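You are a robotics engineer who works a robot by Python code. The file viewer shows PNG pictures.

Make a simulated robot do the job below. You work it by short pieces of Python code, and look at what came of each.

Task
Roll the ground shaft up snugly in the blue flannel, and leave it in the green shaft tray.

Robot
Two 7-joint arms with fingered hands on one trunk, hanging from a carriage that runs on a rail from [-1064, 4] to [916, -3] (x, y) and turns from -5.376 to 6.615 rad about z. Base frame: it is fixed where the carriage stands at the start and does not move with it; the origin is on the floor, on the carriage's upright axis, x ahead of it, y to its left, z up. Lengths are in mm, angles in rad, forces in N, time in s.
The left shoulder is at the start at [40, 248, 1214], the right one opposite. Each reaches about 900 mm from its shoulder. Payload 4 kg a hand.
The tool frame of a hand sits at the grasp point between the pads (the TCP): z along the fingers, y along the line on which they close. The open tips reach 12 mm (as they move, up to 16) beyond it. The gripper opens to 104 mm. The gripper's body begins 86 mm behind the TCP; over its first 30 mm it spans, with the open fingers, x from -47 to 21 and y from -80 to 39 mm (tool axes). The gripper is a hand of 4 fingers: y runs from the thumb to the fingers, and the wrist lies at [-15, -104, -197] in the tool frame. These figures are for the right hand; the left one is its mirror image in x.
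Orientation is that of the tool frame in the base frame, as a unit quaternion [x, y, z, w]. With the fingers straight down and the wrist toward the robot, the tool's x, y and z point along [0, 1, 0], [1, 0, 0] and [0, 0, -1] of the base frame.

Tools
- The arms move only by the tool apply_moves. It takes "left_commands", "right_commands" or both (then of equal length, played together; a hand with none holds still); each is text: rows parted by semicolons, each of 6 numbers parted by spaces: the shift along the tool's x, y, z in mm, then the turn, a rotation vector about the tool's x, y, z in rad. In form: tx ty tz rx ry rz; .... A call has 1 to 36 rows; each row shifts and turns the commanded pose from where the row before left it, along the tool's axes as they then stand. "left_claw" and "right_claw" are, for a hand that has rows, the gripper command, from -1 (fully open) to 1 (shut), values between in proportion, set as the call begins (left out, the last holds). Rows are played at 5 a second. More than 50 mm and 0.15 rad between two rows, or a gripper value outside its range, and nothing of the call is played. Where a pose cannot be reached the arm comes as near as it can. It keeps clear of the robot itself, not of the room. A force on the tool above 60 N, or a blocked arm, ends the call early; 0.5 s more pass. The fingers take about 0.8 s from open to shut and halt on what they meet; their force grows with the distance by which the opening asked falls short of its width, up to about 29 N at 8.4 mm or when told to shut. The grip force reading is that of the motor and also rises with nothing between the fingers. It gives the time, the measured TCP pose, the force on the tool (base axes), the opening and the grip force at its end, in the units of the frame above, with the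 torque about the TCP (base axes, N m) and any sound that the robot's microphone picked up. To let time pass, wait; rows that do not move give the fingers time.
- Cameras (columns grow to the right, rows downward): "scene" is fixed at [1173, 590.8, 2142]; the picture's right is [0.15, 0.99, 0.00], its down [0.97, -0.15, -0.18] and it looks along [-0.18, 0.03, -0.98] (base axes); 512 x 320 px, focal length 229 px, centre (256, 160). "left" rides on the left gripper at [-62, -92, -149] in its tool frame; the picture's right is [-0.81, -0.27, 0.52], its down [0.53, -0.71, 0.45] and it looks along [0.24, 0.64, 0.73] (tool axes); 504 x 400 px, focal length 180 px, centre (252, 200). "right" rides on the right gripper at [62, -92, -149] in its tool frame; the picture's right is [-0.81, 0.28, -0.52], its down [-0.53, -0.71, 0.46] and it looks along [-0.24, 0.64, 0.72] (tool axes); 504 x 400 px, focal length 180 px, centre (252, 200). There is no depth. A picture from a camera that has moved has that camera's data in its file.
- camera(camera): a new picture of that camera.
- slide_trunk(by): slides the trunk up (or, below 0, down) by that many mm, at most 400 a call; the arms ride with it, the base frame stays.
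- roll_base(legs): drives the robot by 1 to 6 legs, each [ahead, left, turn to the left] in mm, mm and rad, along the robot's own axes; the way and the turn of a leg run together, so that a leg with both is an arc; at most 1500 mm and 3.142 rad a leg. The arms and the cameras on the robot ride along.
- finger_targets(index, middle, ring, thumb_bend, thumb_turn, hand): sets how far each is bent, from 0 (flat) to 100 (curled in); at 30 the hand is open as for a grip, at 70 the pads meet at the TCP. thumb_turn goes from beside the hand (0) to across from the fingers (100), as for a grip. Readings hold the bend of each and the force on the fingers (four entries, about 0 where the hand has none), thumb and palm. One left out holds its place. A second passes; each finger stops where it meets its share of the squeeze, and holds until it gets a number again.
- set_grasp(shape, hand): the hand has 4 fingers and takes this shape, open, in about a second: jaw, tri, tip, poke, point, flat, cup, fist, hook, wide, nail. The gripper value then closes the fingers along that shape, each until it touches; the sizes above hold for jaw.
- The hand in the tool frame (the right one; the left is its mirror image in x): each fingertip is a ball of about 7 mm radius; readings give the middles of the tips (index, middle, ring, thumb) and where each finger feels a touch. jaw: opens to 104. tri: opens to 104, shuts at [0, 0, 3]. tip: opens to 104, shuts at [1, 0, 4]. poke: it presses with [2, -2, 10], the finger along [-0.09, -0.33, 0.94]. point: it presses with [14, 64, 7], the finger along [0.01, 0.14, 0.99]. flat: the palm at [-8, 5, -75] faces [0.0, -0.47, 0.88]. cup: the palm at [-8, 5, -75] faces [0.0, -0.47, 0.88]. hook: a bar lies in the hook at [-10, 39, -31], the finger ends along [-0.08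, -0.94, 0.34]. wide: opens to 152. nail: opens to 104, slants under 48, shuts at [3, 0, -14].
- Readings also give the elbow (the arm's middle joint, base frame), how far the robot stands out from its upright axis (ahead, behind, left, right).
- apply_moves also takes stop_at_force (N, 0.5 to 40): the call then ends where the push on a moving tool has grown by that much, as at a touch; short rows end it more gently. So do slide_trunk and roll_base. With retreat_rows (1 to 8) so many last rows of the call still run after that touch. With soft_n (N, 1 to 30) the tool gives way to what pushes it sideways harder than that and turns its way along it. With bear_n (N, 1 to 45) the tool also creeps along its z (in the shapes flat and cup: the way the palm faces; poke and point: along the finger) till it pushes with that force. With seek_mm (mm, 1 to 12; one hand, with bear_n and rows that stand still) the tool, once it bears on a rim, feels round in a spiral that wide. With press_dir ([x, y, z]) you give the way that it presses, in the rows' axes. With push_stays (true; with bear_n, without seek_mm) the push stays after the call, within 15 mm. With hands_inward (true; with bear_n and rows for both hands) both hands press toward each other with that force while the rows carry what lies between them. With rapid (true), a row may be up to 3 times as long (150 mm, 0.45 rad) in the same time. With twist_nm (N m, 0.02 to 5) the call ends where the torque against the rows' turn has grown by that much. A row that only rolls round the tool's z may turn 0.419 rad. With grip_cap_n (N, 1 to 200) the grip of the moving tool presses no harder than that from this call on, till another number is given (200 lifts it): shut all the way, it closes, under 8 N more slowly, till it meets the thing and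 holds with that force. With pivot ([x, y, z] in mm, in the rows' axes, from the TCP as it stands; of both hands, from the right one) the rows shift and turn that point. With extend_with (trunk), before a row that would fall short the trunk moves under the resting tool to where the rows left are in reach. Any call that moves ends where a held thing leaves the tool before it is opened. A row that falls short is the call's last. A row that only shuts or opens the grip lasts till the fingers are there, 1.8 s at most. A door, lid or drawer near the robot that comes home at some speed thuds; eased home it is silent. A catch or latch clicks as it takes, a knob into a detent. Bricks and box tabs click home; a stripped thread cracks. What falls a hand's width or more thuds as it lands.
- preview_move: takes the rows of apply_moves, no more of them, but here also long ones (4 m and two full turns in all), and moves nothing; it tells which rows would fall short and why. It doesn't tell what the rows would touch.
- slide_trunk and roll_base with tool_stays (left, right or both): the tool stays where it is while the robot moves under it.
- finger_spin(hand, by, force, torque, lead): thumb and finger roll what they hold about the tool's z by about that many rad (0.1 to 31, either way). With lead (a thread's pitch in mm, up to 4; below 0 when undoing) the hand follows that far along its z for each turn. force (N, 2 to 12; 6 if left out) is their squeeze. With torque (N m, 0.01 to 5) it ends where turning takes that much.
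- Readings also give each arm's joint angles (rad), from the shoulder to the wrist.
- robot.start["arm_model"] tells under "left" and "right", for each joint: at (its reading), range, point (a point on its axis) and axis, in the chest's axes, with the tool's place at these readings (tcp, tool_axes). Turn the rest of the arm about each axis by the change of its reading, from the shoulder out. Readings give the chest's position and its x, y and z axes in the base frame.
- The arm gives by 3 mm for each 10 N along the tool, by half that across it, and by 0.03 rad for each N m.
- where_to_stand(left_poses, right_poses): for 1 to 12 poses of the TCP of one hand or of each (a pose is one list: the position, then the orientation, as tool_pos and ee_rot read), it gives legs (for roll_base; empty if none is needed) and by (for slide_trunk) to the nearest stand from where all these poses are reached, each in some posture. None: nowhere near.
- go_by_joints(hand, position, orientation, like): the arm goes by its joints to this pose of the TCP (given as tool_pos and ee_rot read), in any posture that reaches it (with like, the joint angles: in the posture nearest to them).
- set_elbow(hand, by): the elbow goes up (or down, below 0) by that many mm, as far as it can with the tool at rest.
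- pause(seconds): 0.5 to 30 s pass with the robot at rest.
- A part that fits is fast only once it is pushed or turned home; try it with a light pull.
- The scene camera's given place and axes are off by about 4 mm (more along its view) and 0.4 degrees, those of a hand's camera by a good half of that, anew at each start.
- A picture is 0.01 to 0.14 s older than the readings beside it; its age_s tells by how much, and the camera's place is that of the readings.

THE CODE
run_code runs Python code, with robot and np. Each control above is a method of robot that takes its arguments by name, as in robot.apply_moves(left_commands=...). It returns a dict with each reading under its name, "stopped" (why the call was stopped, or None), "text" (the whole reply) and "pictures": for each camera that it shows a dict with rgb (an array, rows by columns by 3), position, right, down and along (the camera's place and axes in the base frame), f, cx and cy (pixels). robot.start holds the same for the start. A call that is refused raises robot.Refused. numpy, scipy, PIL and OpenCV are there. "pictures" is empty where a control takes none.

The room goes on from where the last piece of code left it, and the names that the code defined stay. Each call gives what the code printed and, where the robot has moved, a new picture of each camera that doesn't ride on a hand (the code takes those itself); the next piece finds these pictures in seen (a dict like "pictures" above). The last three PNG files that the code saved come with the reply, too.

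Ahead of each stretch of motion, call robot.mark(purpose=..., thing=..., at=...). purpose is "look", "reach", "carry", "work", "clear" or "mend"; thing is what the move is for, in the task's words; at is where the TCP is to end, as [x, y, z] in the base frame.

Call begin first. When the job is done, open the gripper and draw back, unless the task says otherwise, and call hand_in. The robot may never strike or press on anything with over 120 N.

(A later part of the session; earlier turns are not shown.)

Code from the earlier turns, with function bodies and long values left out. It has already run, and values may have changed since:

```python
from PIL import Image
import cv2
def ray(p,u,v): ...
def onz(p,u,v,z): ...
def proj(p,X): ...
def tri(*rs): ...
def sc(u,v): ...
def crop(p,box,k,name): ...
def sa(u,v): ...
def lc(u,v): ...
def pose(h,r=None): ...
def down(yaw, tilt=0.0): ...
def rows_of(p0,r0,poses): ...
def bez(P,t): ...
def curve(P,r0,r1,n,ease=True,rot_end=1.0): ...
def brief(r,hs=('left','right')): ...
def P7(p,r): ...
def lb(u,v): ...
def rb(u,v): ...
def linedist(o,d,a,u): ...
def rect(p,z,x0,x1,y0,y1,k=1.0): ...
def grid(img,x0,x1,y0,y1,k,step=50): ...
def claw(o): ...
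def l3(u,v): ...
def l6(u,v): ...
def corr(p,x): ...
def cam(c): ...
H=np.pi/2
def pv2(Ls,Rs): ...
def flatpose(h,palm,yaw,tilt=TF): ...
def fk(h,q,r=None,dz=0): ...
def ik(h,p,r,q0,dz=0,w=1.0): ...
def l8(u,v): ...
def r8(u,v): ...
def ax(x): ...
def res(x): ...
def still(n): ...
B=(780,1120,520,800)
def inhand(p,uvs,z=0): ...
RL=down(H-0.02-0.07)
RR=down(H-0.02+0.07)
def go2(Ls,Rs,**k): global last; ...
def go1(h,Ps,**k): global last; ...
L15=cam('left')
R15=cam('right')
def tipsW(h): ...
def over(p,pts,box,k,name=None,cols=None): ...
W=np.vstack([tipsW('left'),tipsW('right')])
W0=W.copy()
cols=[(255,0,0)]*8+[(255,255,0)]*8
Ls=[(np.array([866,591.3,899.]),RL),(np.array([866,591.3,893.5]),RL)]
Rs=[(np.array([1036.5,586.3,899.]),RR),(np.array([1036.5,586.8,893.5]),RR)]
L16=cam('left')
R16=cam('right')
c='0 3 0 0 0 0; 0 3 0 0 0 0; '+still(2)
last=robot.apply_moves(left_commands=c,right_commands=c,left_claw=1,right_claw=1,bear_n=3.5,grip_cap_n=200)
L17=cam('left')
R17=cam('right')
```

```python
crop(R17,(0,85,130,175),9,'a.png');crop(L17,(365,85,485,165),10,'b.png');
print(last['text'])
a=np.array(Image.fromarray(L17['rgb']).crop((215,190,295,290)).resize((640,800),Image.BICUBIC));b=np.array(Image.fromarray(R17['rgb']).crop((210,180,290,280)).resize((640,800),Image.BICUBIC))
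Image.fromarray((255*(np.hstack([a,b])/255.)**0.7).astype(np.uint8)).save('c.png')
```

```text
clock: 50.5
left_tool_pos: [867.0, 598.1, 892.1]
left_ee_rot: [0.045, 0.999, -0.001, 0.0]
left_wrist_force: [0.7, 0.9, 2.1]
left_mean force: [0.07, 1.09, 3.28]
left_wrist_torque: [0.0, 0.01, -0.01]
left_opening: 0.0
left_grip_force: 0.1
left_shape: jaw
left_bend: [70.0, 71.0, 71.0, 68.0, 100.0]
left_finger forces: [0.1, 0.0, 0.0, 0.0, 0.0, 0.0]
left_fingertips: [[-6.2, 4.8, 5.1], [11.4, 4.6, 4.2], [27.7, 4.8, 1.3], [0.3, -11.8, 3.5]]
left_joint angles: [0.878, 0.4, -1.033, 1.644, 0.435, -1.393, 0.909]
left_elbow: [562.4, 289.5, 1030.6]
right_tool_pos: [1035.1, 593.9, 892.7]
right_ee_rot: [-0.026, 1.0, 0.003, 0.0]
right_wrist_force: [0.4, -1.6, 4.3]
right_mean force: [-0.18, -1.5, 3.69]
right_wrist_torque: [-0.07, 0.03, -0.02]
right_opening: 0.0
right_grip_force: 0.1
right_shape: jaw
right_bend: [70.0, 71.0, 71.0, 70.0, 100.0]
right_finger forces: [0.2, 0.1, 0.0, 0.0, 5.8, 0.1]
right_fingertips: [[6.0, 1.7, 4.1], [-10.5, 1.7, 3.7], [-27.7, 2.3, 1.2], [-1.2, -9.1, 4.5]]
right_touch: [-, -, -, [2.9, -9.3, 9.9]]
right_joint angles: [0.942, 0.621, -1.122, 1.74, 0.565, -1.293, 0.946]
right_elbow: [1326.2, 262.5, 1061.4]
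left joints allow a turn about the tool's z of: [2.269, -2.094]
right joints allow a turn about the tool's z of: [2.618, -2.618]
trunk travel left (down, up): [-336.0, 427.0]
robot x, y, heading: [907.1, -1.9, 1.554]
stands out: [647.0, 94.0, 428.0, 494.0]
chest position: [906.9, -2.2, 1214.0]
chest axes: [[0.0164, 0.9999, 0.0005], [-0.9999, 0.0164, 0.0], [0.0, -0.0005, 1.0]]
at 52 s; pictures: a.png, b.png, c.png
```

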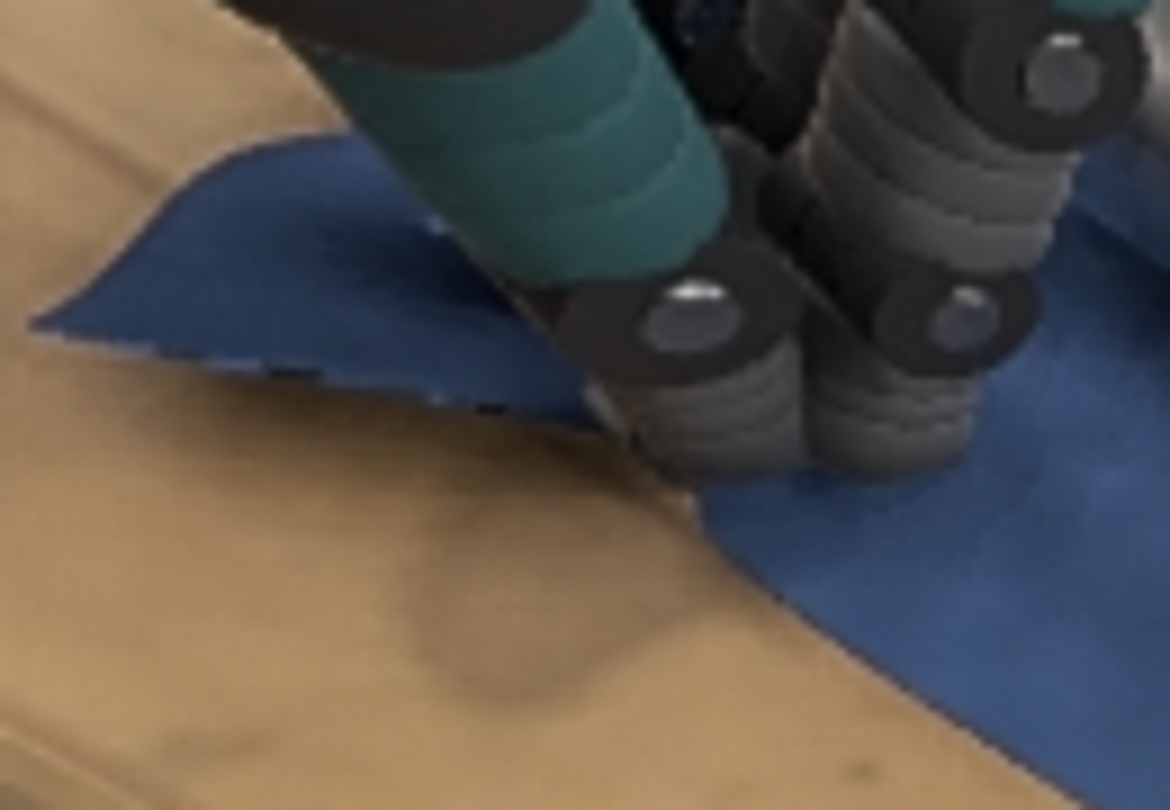

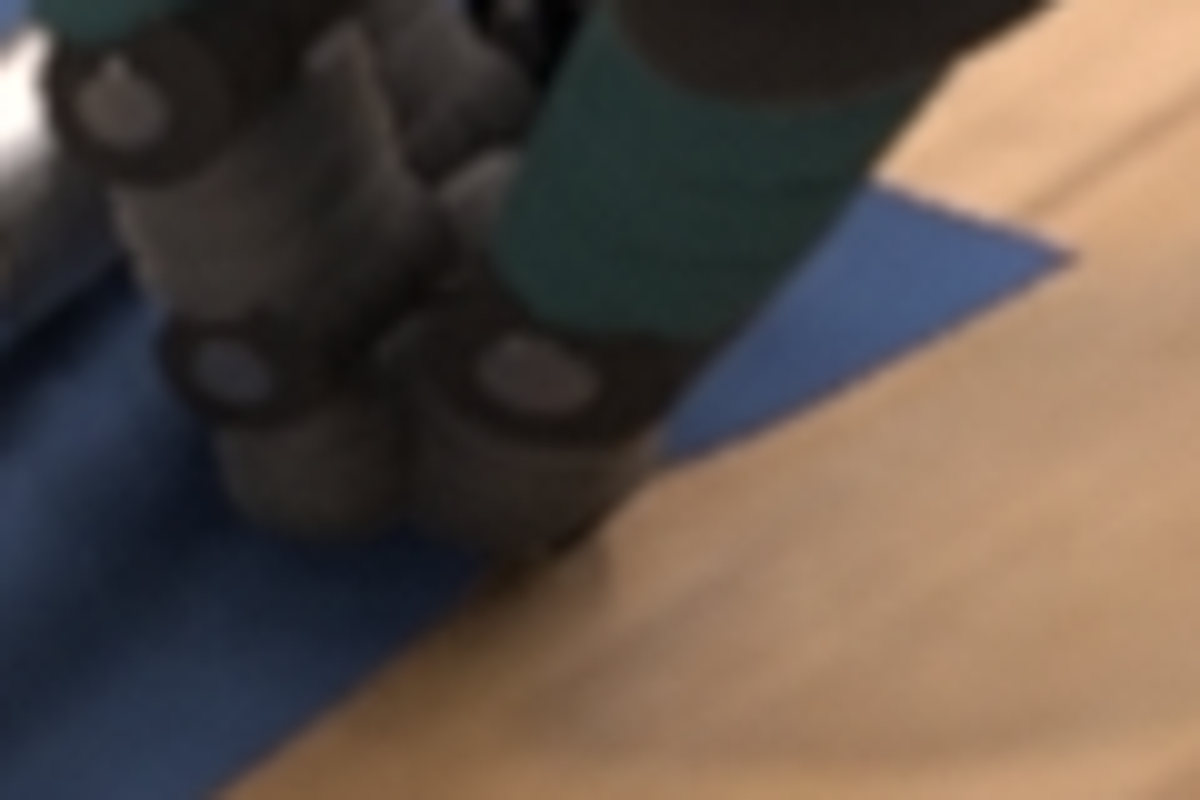

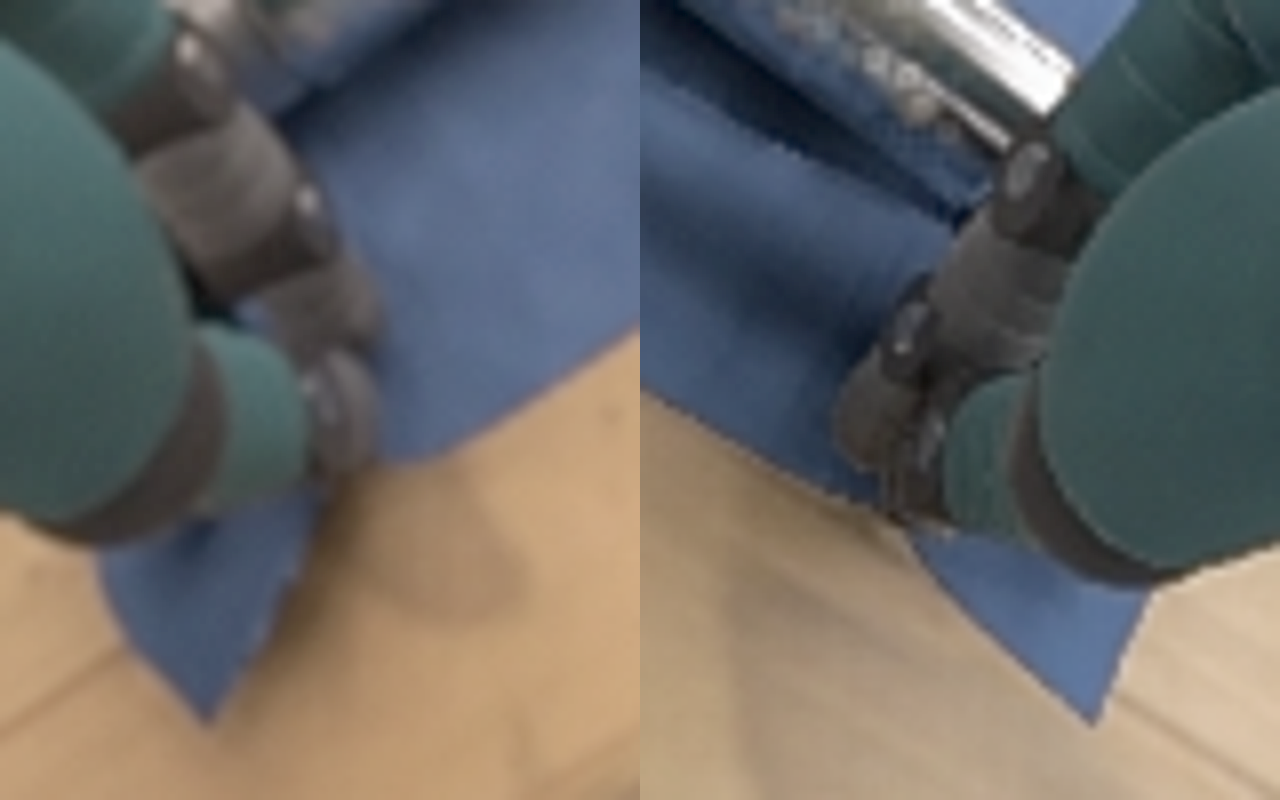

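```python
robot.mark(purpose='mend',thing='blue flannel',at=[1036,586,898])
pl,rl=pose('left');pr,rr=pose('right')
Ls=[(pl+[0,1,4],RL),(pl+[0,3,9],RL),(pl+[0,4,12],RL)]
Rs=[(pr+[0,-4,4],RR),(pr+[0.5,-8,7],RR),(pr+[1,-9,7],RR)]
go2(Ls,Rs,right_claw=claw(24))
brief(last);print(last.get('left_touch'),last.get('right_touch'))
L18=cam('left');R18=cam('right');crop(L18,(200,50,500,300),4,'a.png');crop(R18,(0,50,304,300),4,'b.png')
```

```text
t 53.1 stopped None
left pos [866.5, 599.7, 903.5] q [0.045, 0.999, -0.002, -0.002] F [0.0, -0.4, 0.9] T [0.0, -0.01, -0.02] open 0.0 grip 29.0
   bend [71.0, 72.0, 71.0, 70.0, 100.0] ff [0.0, 0.0, 0.0, 0.0, 0.0, 0.1] tips [[-6.2, -0.1, 2.9], [11.7, -1.3, 4.1], [27.4, 0.1, -0.7], [3.2, 3.3, 1.6]]
   joints [0.894, 0.394, -1.023, 1.642, 0.45, -1.412, 0.897] elbow [564.9, 293.1, 1031.8]
right pos [1035.4, 582.7, 898.1] q [-0.027, 1.0, -0.001, 0.0] F [0.3, 0.5, 0.1] T [0.03, -0.02, 0.0] open 22.1 grip 0.1
   bend [61.0, 61.0, 61.0, 61.0, 100.0] ff [0.0, 0.0, 0.0, 0.1, 0.0, 0.0] tips [[5.8, 18.8, 4.0], [-11.4, 18.1, 3.8], [-27.4, 18.9, 0.3], [0.2, -19.9, 2.7]]
   joints [0.937, 0.639, -1.115, 1.78, 0.574, -1.318, 0.953] elbow [1329.3, 259.5, 1059.8]
None None
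at 54 s; pictures: scene, a.png, b.png
```

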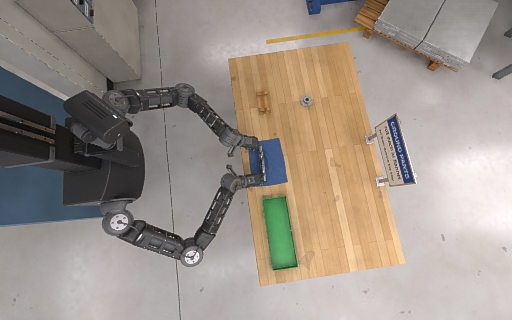

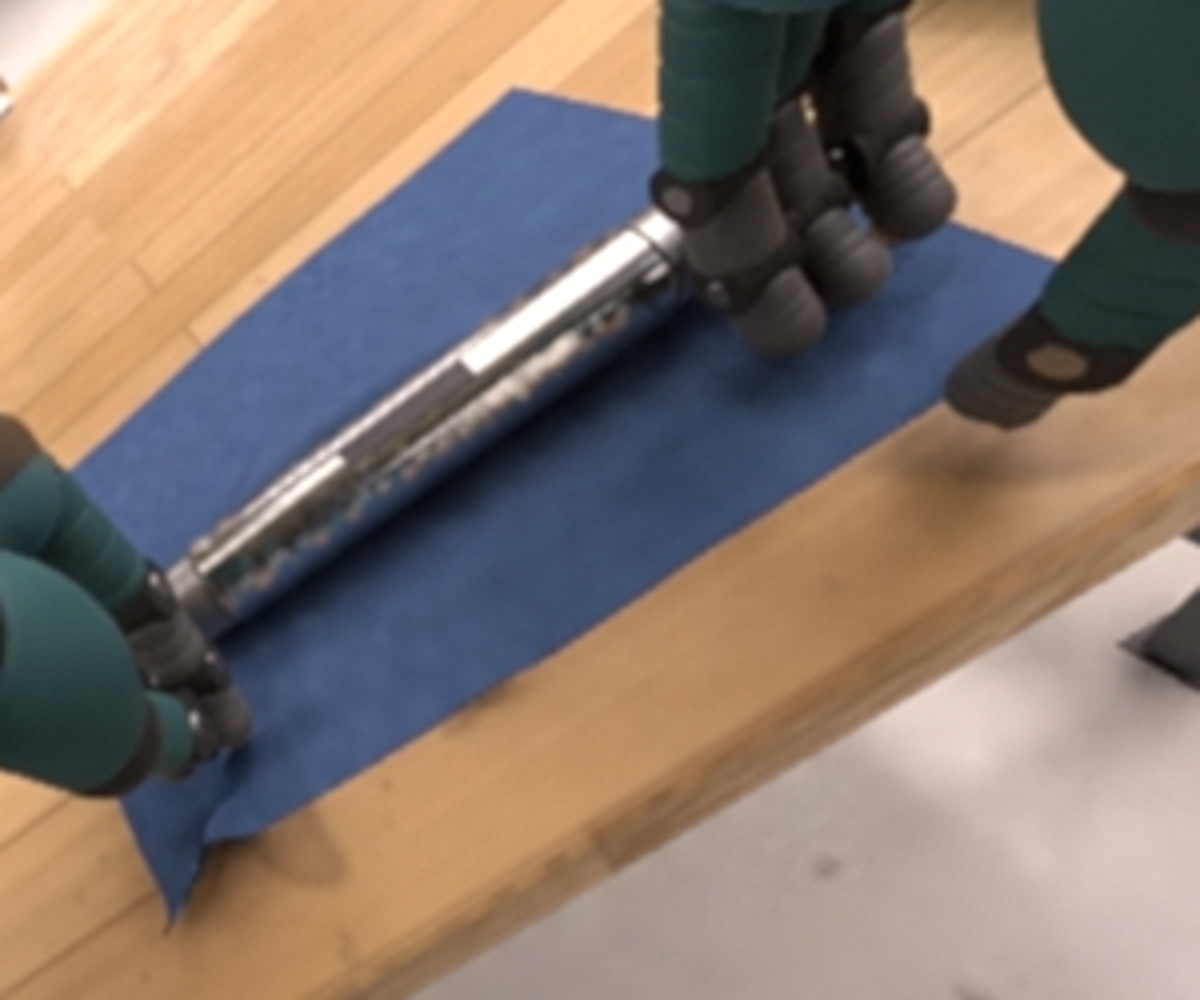

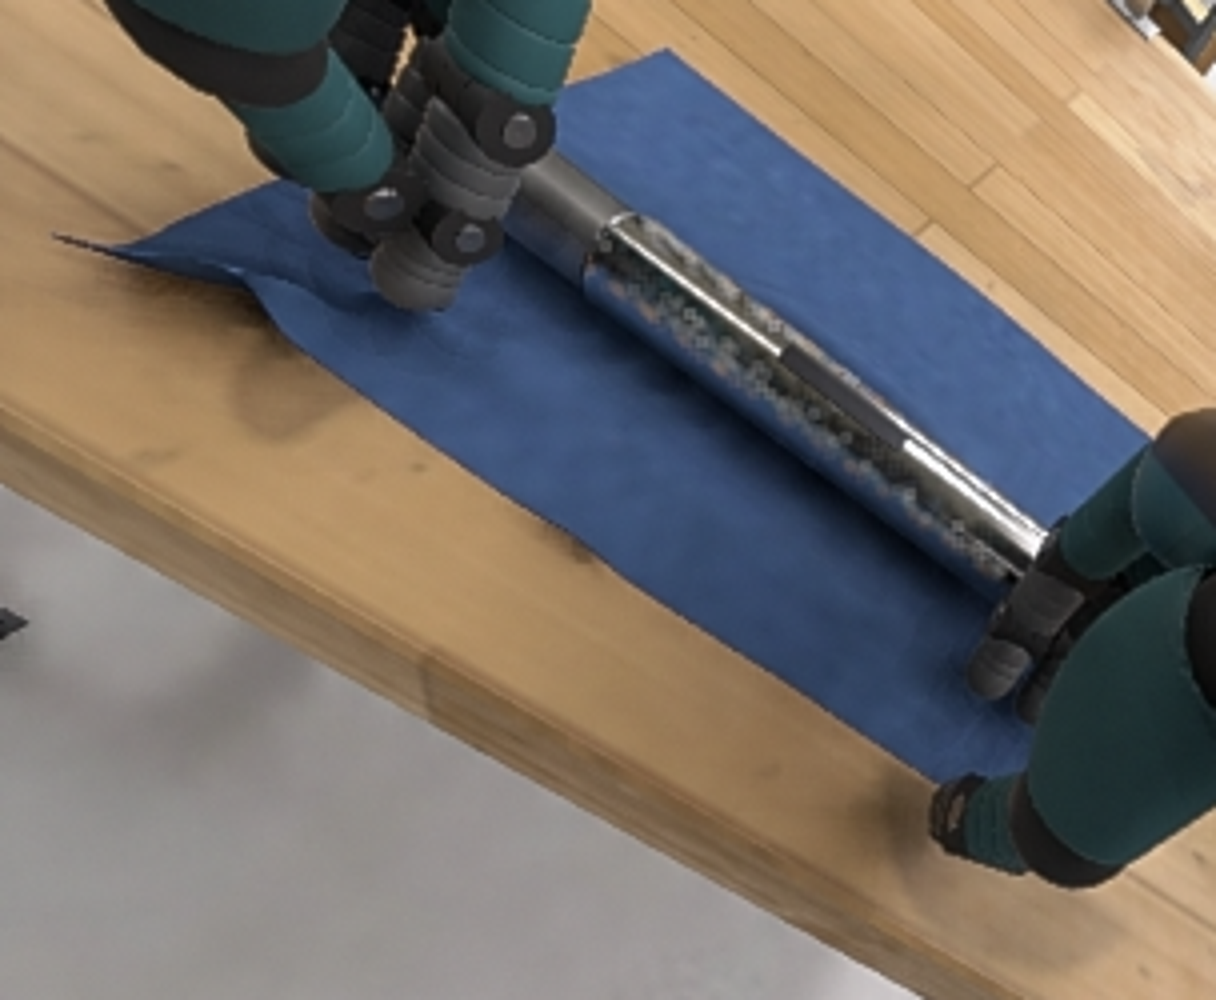

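```python
def gam(p,box,k,name=None,g=0.7):
    a=np.array(Image.fromarray(p['rgb']).crop(box).resize(((box[2]-box[0])*k,(box[3]-box[1])*k),Image.BICUBIC));a=(255*(a/255.)**g).astype(np.uint8)
    if name: Image.fromarray(a).save(name)
    return a
gam(R18,(5,75,145,165),8,'a.png');gam(L18,(215,200,315,295),9,'b.png')
Image.fromarray(np.vstack([grid(rect(p,880,*B,3),*B,3) for p in (L18,R18)])).save('c.png')
print(tri(ray(R18,52/4,50+236/4),ray(L18,200+171/4,50+928/4)),tri(ray(R18,243/4,50+277/4),ray(L18,200+205/4,50+840/4)))
```

```text
(array([833.4, 561.4, 891.7]), [0.2, 0.2]) (array([847.3, 579.4, 884.6]), [0.3, 0.3])
at 54 s; pictures: a.png, b.png, c.png
```

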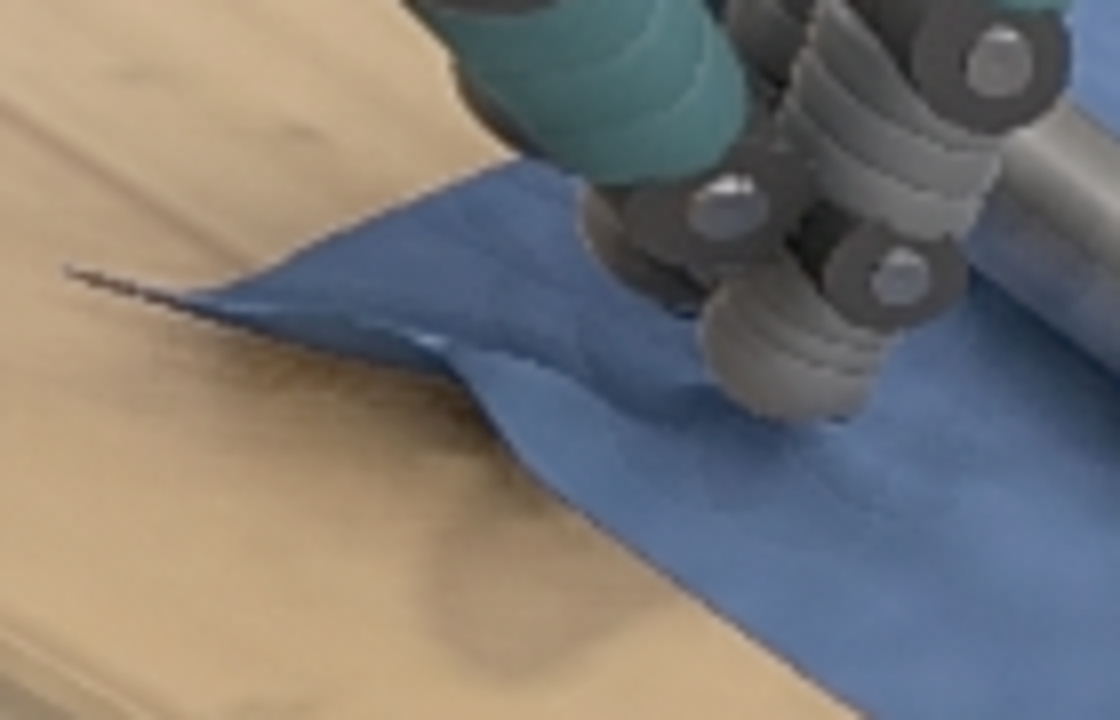

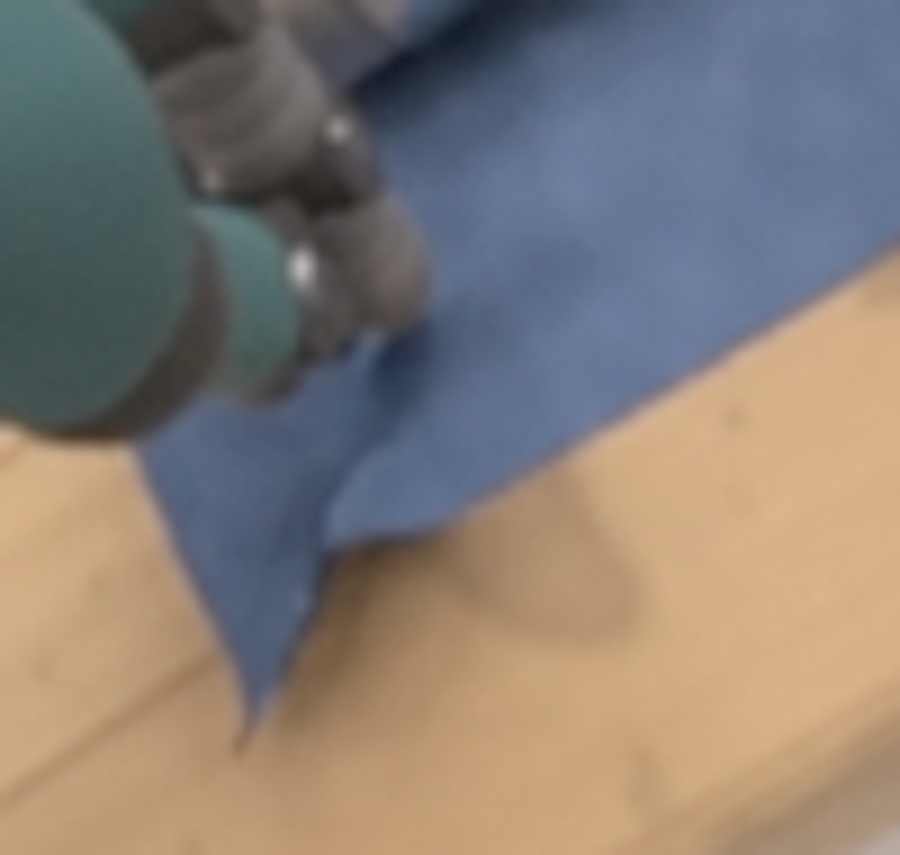

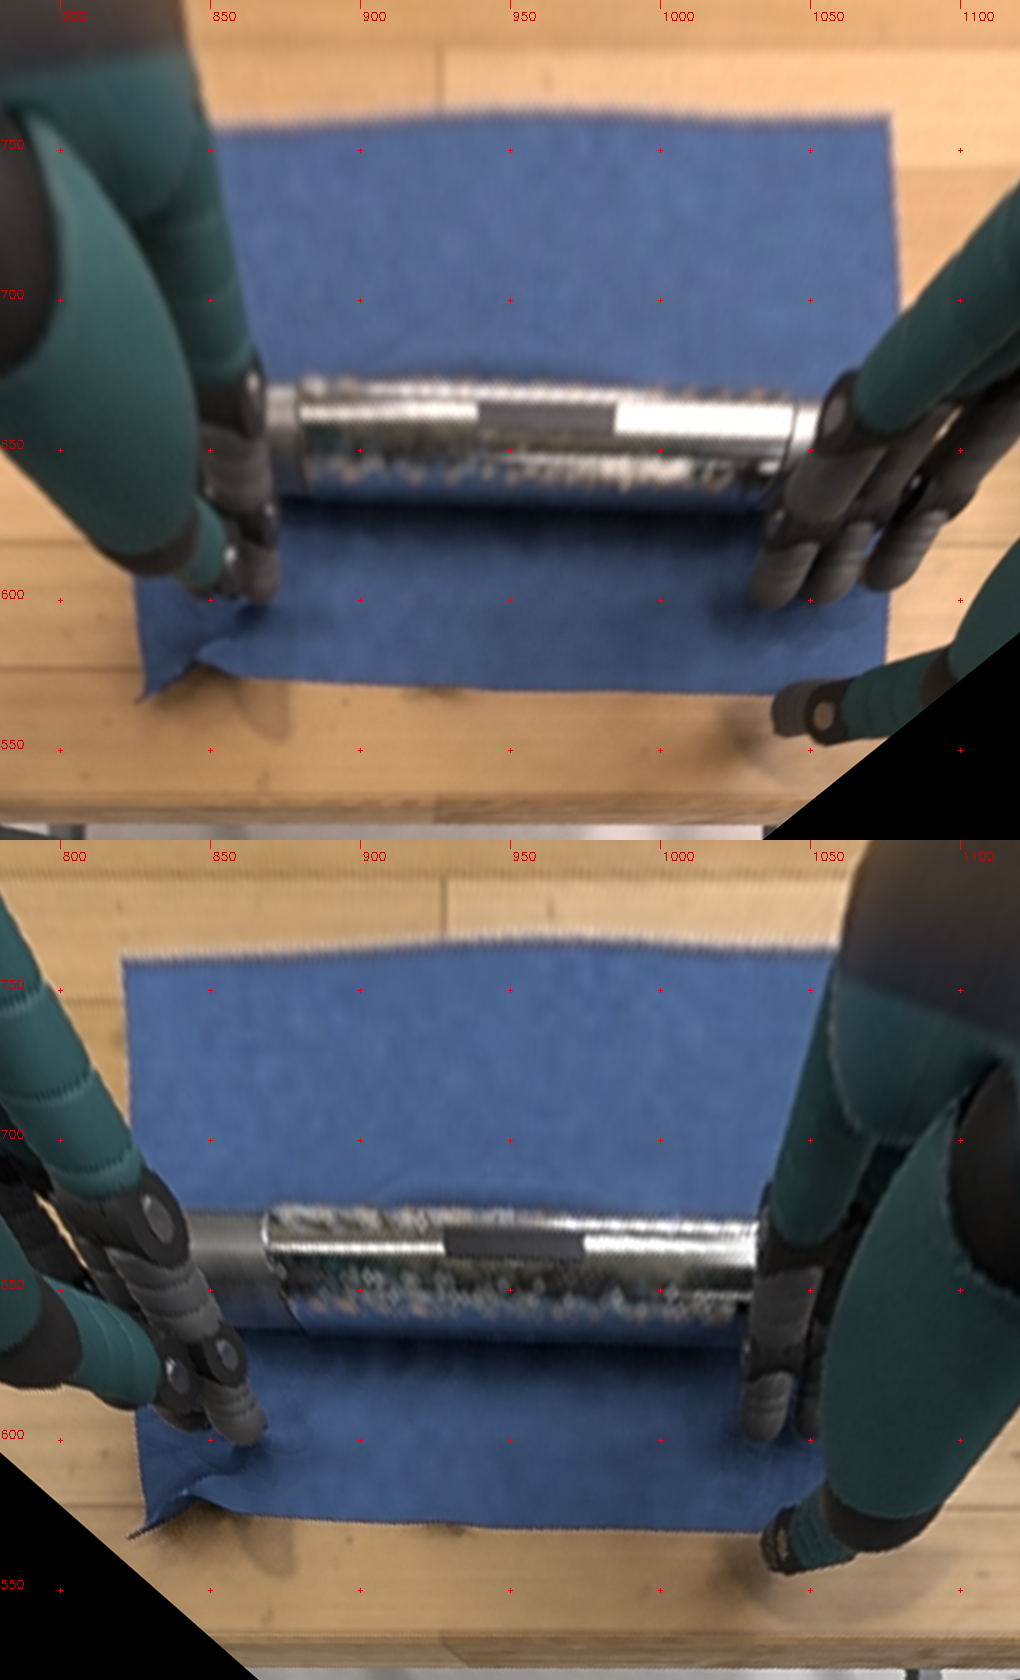

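```python
def ra(u,v): return 5+u/8,75+v/8
def lb2(u,v): return 215+u/9,200+v/9
def plane(p,uv1,uv2):
    o,d1=ray(p,*uv1);_,d2=ray(p,*uv2);n=np.cross(d1,d2);return o,n/np.linalg.norm(n)
def hit(p,uv,pl):
    o,d=ray(p,*uv);return o+d*((pl[0]-o)@pl[1])/(d@pl[1])
P=plane(R18,ra(225,288),ra(520,160))
for uv in [lb2(240,680),lb2(190,570),lb2(135,450)]: print(hit(L18,uv,P))
print(tri(ray(R18,*ra(690,400)),ray(L18,*lb2(395,370))))
print(tipsW('left'))
W=tipsW('left');W0=W.copy();W0[:,2]=880
over(R18,np.vstack([W,W0]),(5,75,145,165),8,'a.png',[(255,0,0)]*4+[(255,255,0)]*4)
r=robot.pause(seconds=0.5) if False else None
```

```text
[827.4 573.7 878.1]
[825.8 589.3 878.3]
[823.7 608.6 878.3]
(array([865.3, 589.3, 888.9]), [0.2, 0.2])
[[872.7 599.  900.6]
 [854.7 599.4 899.5]
 [839.2 602.3 904.3]
 [863.6 603.3 901.9]]
at 54 s; pictures: a.png
```

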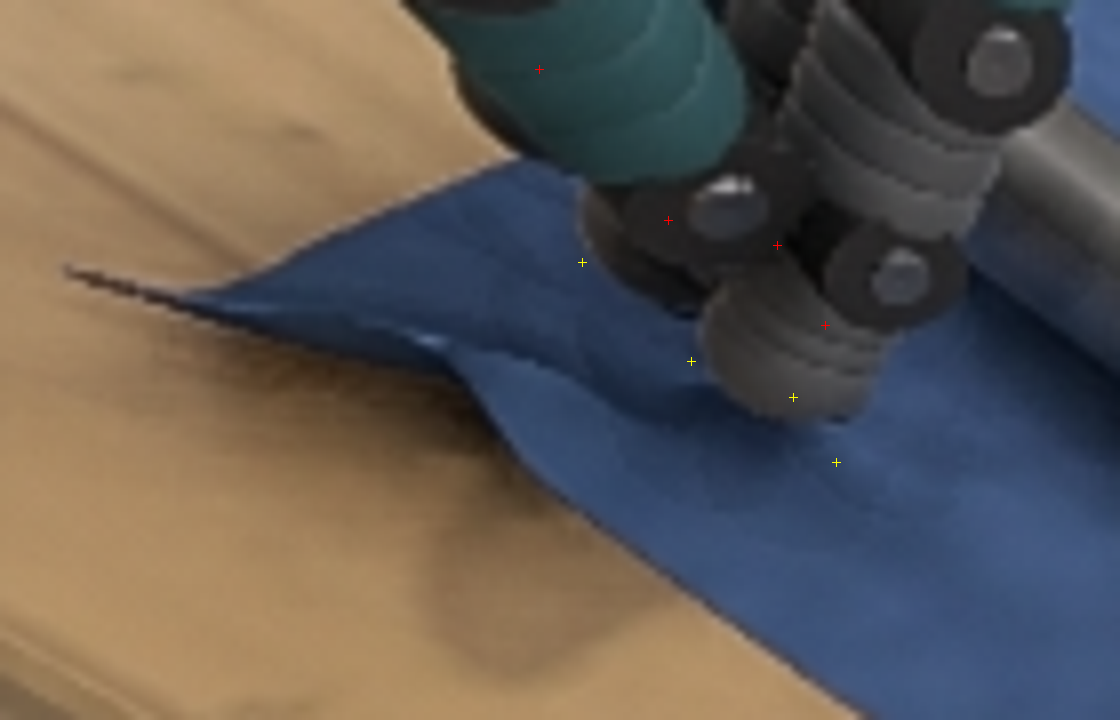

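```python
robot.mark(purpose='mend',thing='blue flannel',at=[871,575,892])
YL,YR=H-0.07,H+0.06
def fpose(h,F,th,f=None):
    f=np.array(f if f is not None else [2.5 if h=='left' else -2.5,25.5,3.9]);r=down(YL if h=='left' else YR,th)
    return np.array(F,float)-r.apply(f),r
pl,rl=pose('left');pr,rr=pose('right')
a,ra_=fpose('left',[870,599,889.5],-0.06);b,rb_=fpose('right',[1036,595.5,890.5],-0.06)
print(a,b)
Ls=[(pl+[1,-17,3],rl),(a+[0,0,8],ra_),(a+[0,0,2],ra_),(a,ra_)]
Rs=[(pr+[0,-9,2],rr),(b+[0,0,4],rb_),(b+[0,0,1],rb_),(b,rb_)]
go2(Ls,Rs,left_claw=claw(36),right_claw=claw(36))
brief(last);print(last.get('left_touch'),last.get('right_touch'));print(tipsW('left'),tipsW('right'))
L19=cam('left');R19=cam('right');crop(L19,(200,50,500,300),4,'a.png');crop(R19,(0,50,304,300),4,'b.png')
```

```text
[870.7 573.7 894.9] [1035.   570.2  895.9]
t 56.5 stopped None
left pos [871.4, 575.0, 894.0] q [0.037, 0.999, -0.028, 0.002] F [-0.3, -0.2, 1.7] T [0.07, -0.02, 0.0] open 34.6 grip 0.1
   bend [56.0, 56.0, 56.0, 57.0, 100.0] ff [0.0, 0.0, 0.0, 0.0, 0.1, 0.0] tips [[-5.7, 25.2, 4.2], [10.7, 24.4, 3.5], [27.7, 25.7, 1.1], [-0.5, -26.5, 2.1]]
   joints [0.86, 0.398, -1.023, 1.695, 0.457, -1.473, 0.934] elbow [561.2, 286.4, 1024.1]
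right pos [1036.1, 573.5, 895.9] q [-0.027, 0.999, -0.031, 0.003] F [0.6, -0.5, -0.5] T [0.02, -0.02, 0.0] open 34.3 grip 0.1
   bend [56.0, 56.0, 56.0, 57.0, 100.0] ff [0.0, 0.0, 0.0, 0.0, 0.0, 0.1] tips [[5.6, 25.2, 3.0], [-10.3, 24.7, 4.5], [-27.2, 25.2, 1.2], [0.0, -25.8, 3.4]]
   joints [0.941, 0.634, -1.108, 1.78, 0.628, -1.365, 0.937] elbow [1330.7, 261.4, 1061.0]
None None
[[879.  599.4 888.4]
 [862.5 599.9 889.1]
 [845.7 602.6 891.3]
 [869.9 548.5 893.4]] [[1029.2  598.1  891.3]
 [1045.1  598.4  889.9]
 [1061.9  600.   893.3]
 [1037.5  547.6  894.1]]
at 56 s; pictures: scene, a.png, b.png
```

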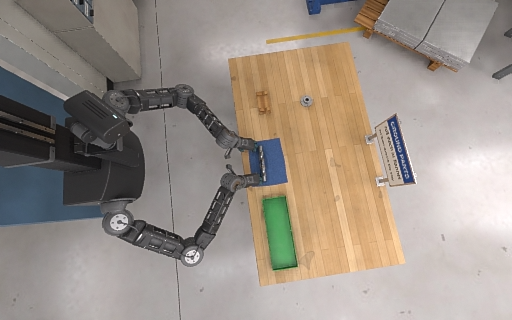

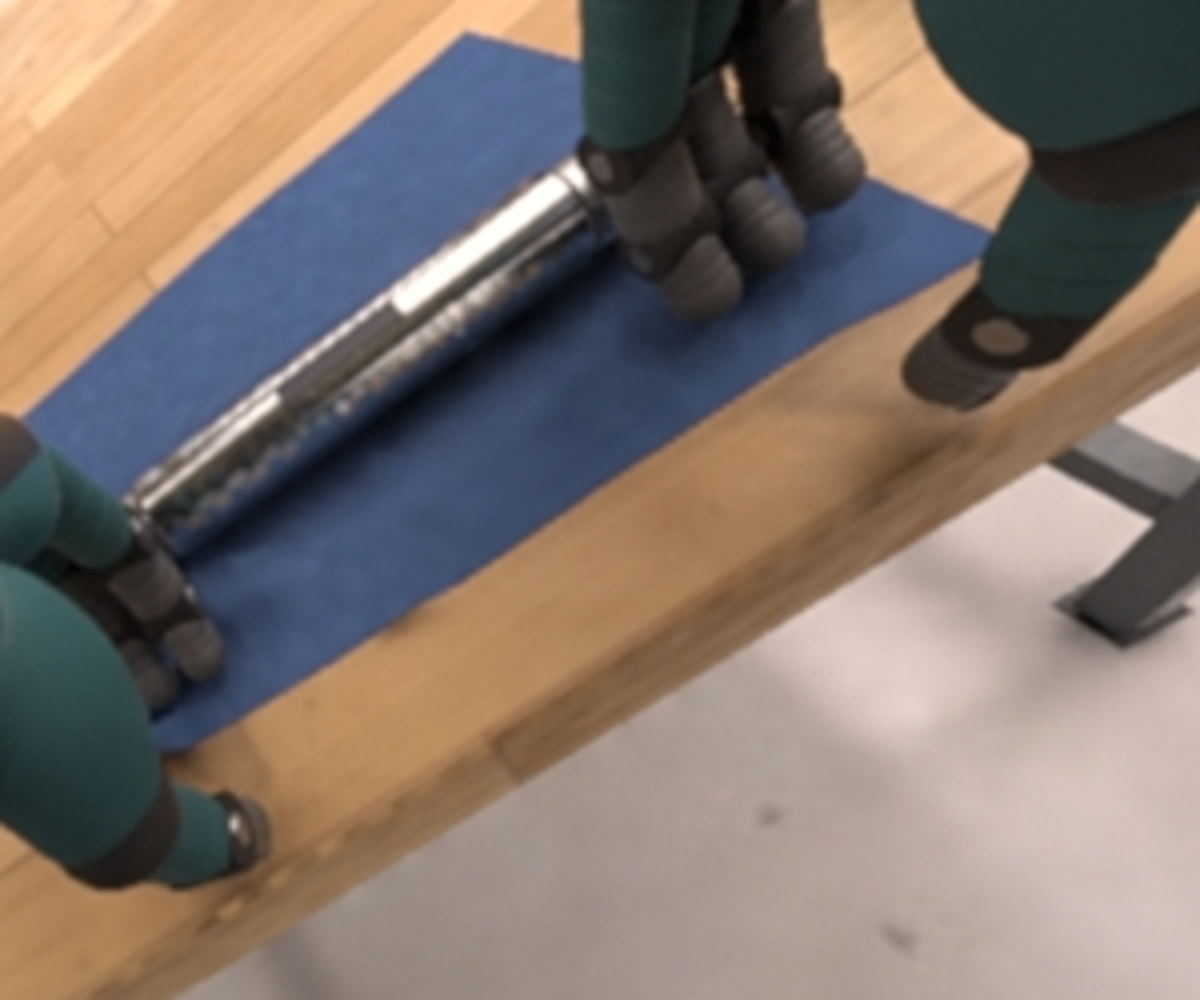

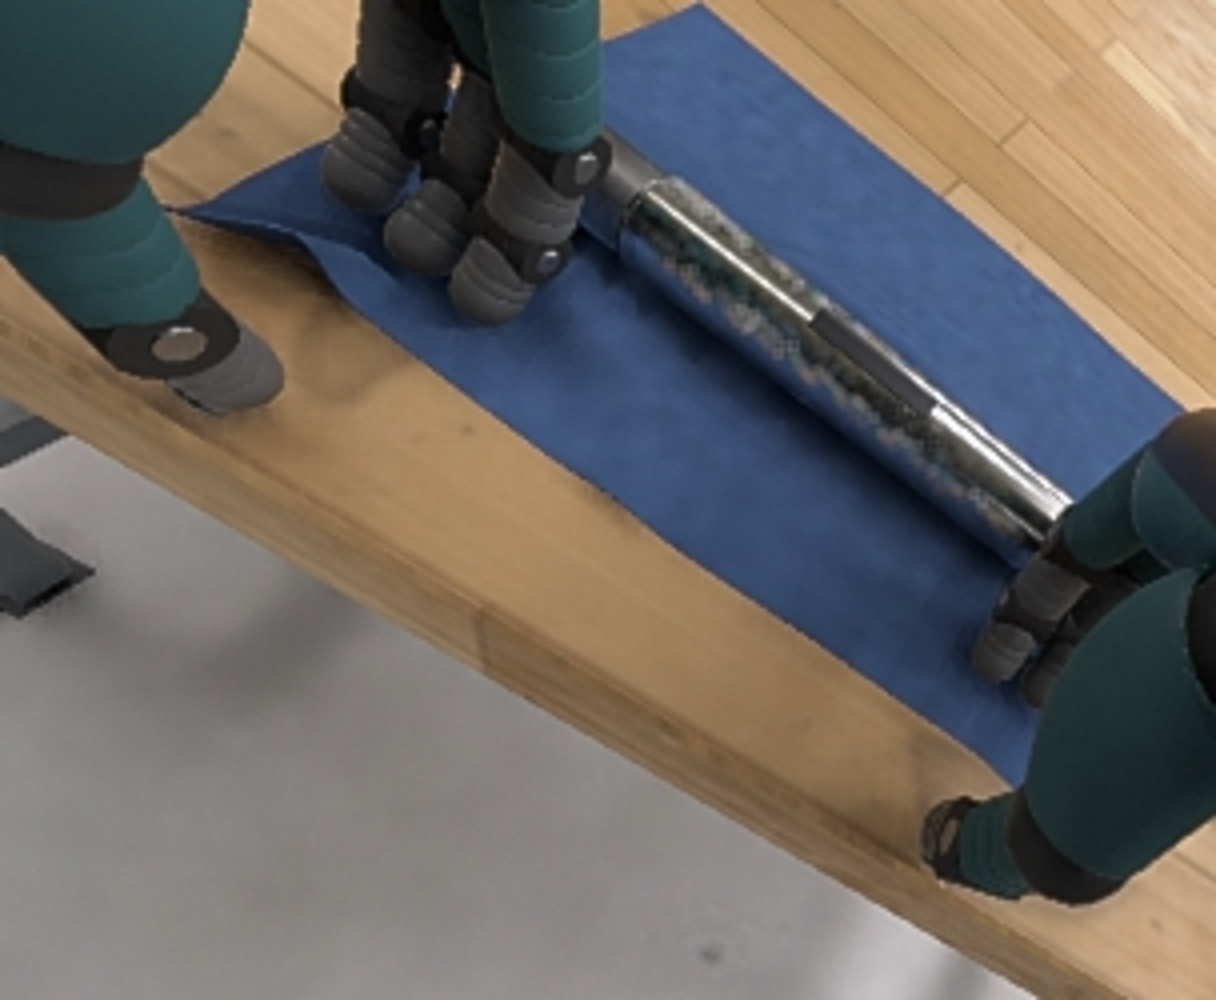

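```python
robot.mark(purpose='work',thing='blue flannel',at=[871,550,892])
pl,rl=pose('left');pr,rr=pose('right')
dd=[0,0,0,2,7,13,19,24,26]
Ls=[(pl+[0,-d,0],rl) for d in dd];Rs=[(pr+[0,-d,0],rr) for d in dd]
go2(Ls,Rs,bear_n=5)
brief(last);print(last.get('left_touch'),last.get('right_touch'));print(tipsW('left'),tipsW('right'))
L20=cam('left');R20=cam('right');crop(L20,(200,50,500,300),4,'a.png');crop(R20,(0,50,304,300),4,'b.png')
B=(780,1120,480,780)
Image.fromarray(np.vstack([grid(rect(p,880,*B,3),*B,3) for p in (L20,R20)])).save('c.png')
```

```text
t 58.8 stopped None
left pos [872.2, 550.5, 893.3] q [0.036, 0.999, -0.024, 0.002] F [0.8, 1.1, 3.0] T [0.08, 0.0, 0.02] open 35.5 grip 0.1
   bend [58.0, 57.0, 56.0, 57.0, 100.0] ff [0.1, 0.1, 0.0, 0.0, 0.0, 0.0] tips [[-5.2, 23.7, 3.7], [9.8, 24.8, 2.2], [27.7, 25.7, 1.1], [-0.5, -26.5, 2.1]]
   joints [0.822, 0.428, -1.028, 1.791, 0.433, -1.51, 0.976] elbow [551.1, 279.0, 1018.1]
right pos [1035.7, 548.3, 894.4] q [-0.026, 0.999, -0.026, 0.0] F [0.5, 3.3, 4.7] T [0.14, 0.04, 0.0] open 35.6 grip 0.0
   bend [56.0, 56.0, 56.0, 56.0, 100.0] ff [0.0, 0.0, 0.0, 0.1, 0.1, 0.0] tips [[5.6, 25.2, 3.0], [-11.3, 25.9, 3.5], [-27.2, 25.2, 1.2], [0.0, -25.8, 3.4]]
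   joints [0.902, 0.675, -1.108, 1.878, 0.597, -1.384, 0.984] elbow [1342.8, 251.2, 1054.6]
None None
[[879.1 573.6 888.5]
 [864.2 575.8 889.9]
 [846.4 578.  890.8]
 [870.8 524.  892.5]] [[1028.8  573.   890.1]
 [1045.6  574.5  889.5]
 [1061.6  574.8  891.9]
 [1037.   522.4  892.3]]
at 59 s; pictures: scene, a.png, b.png, c.png
```

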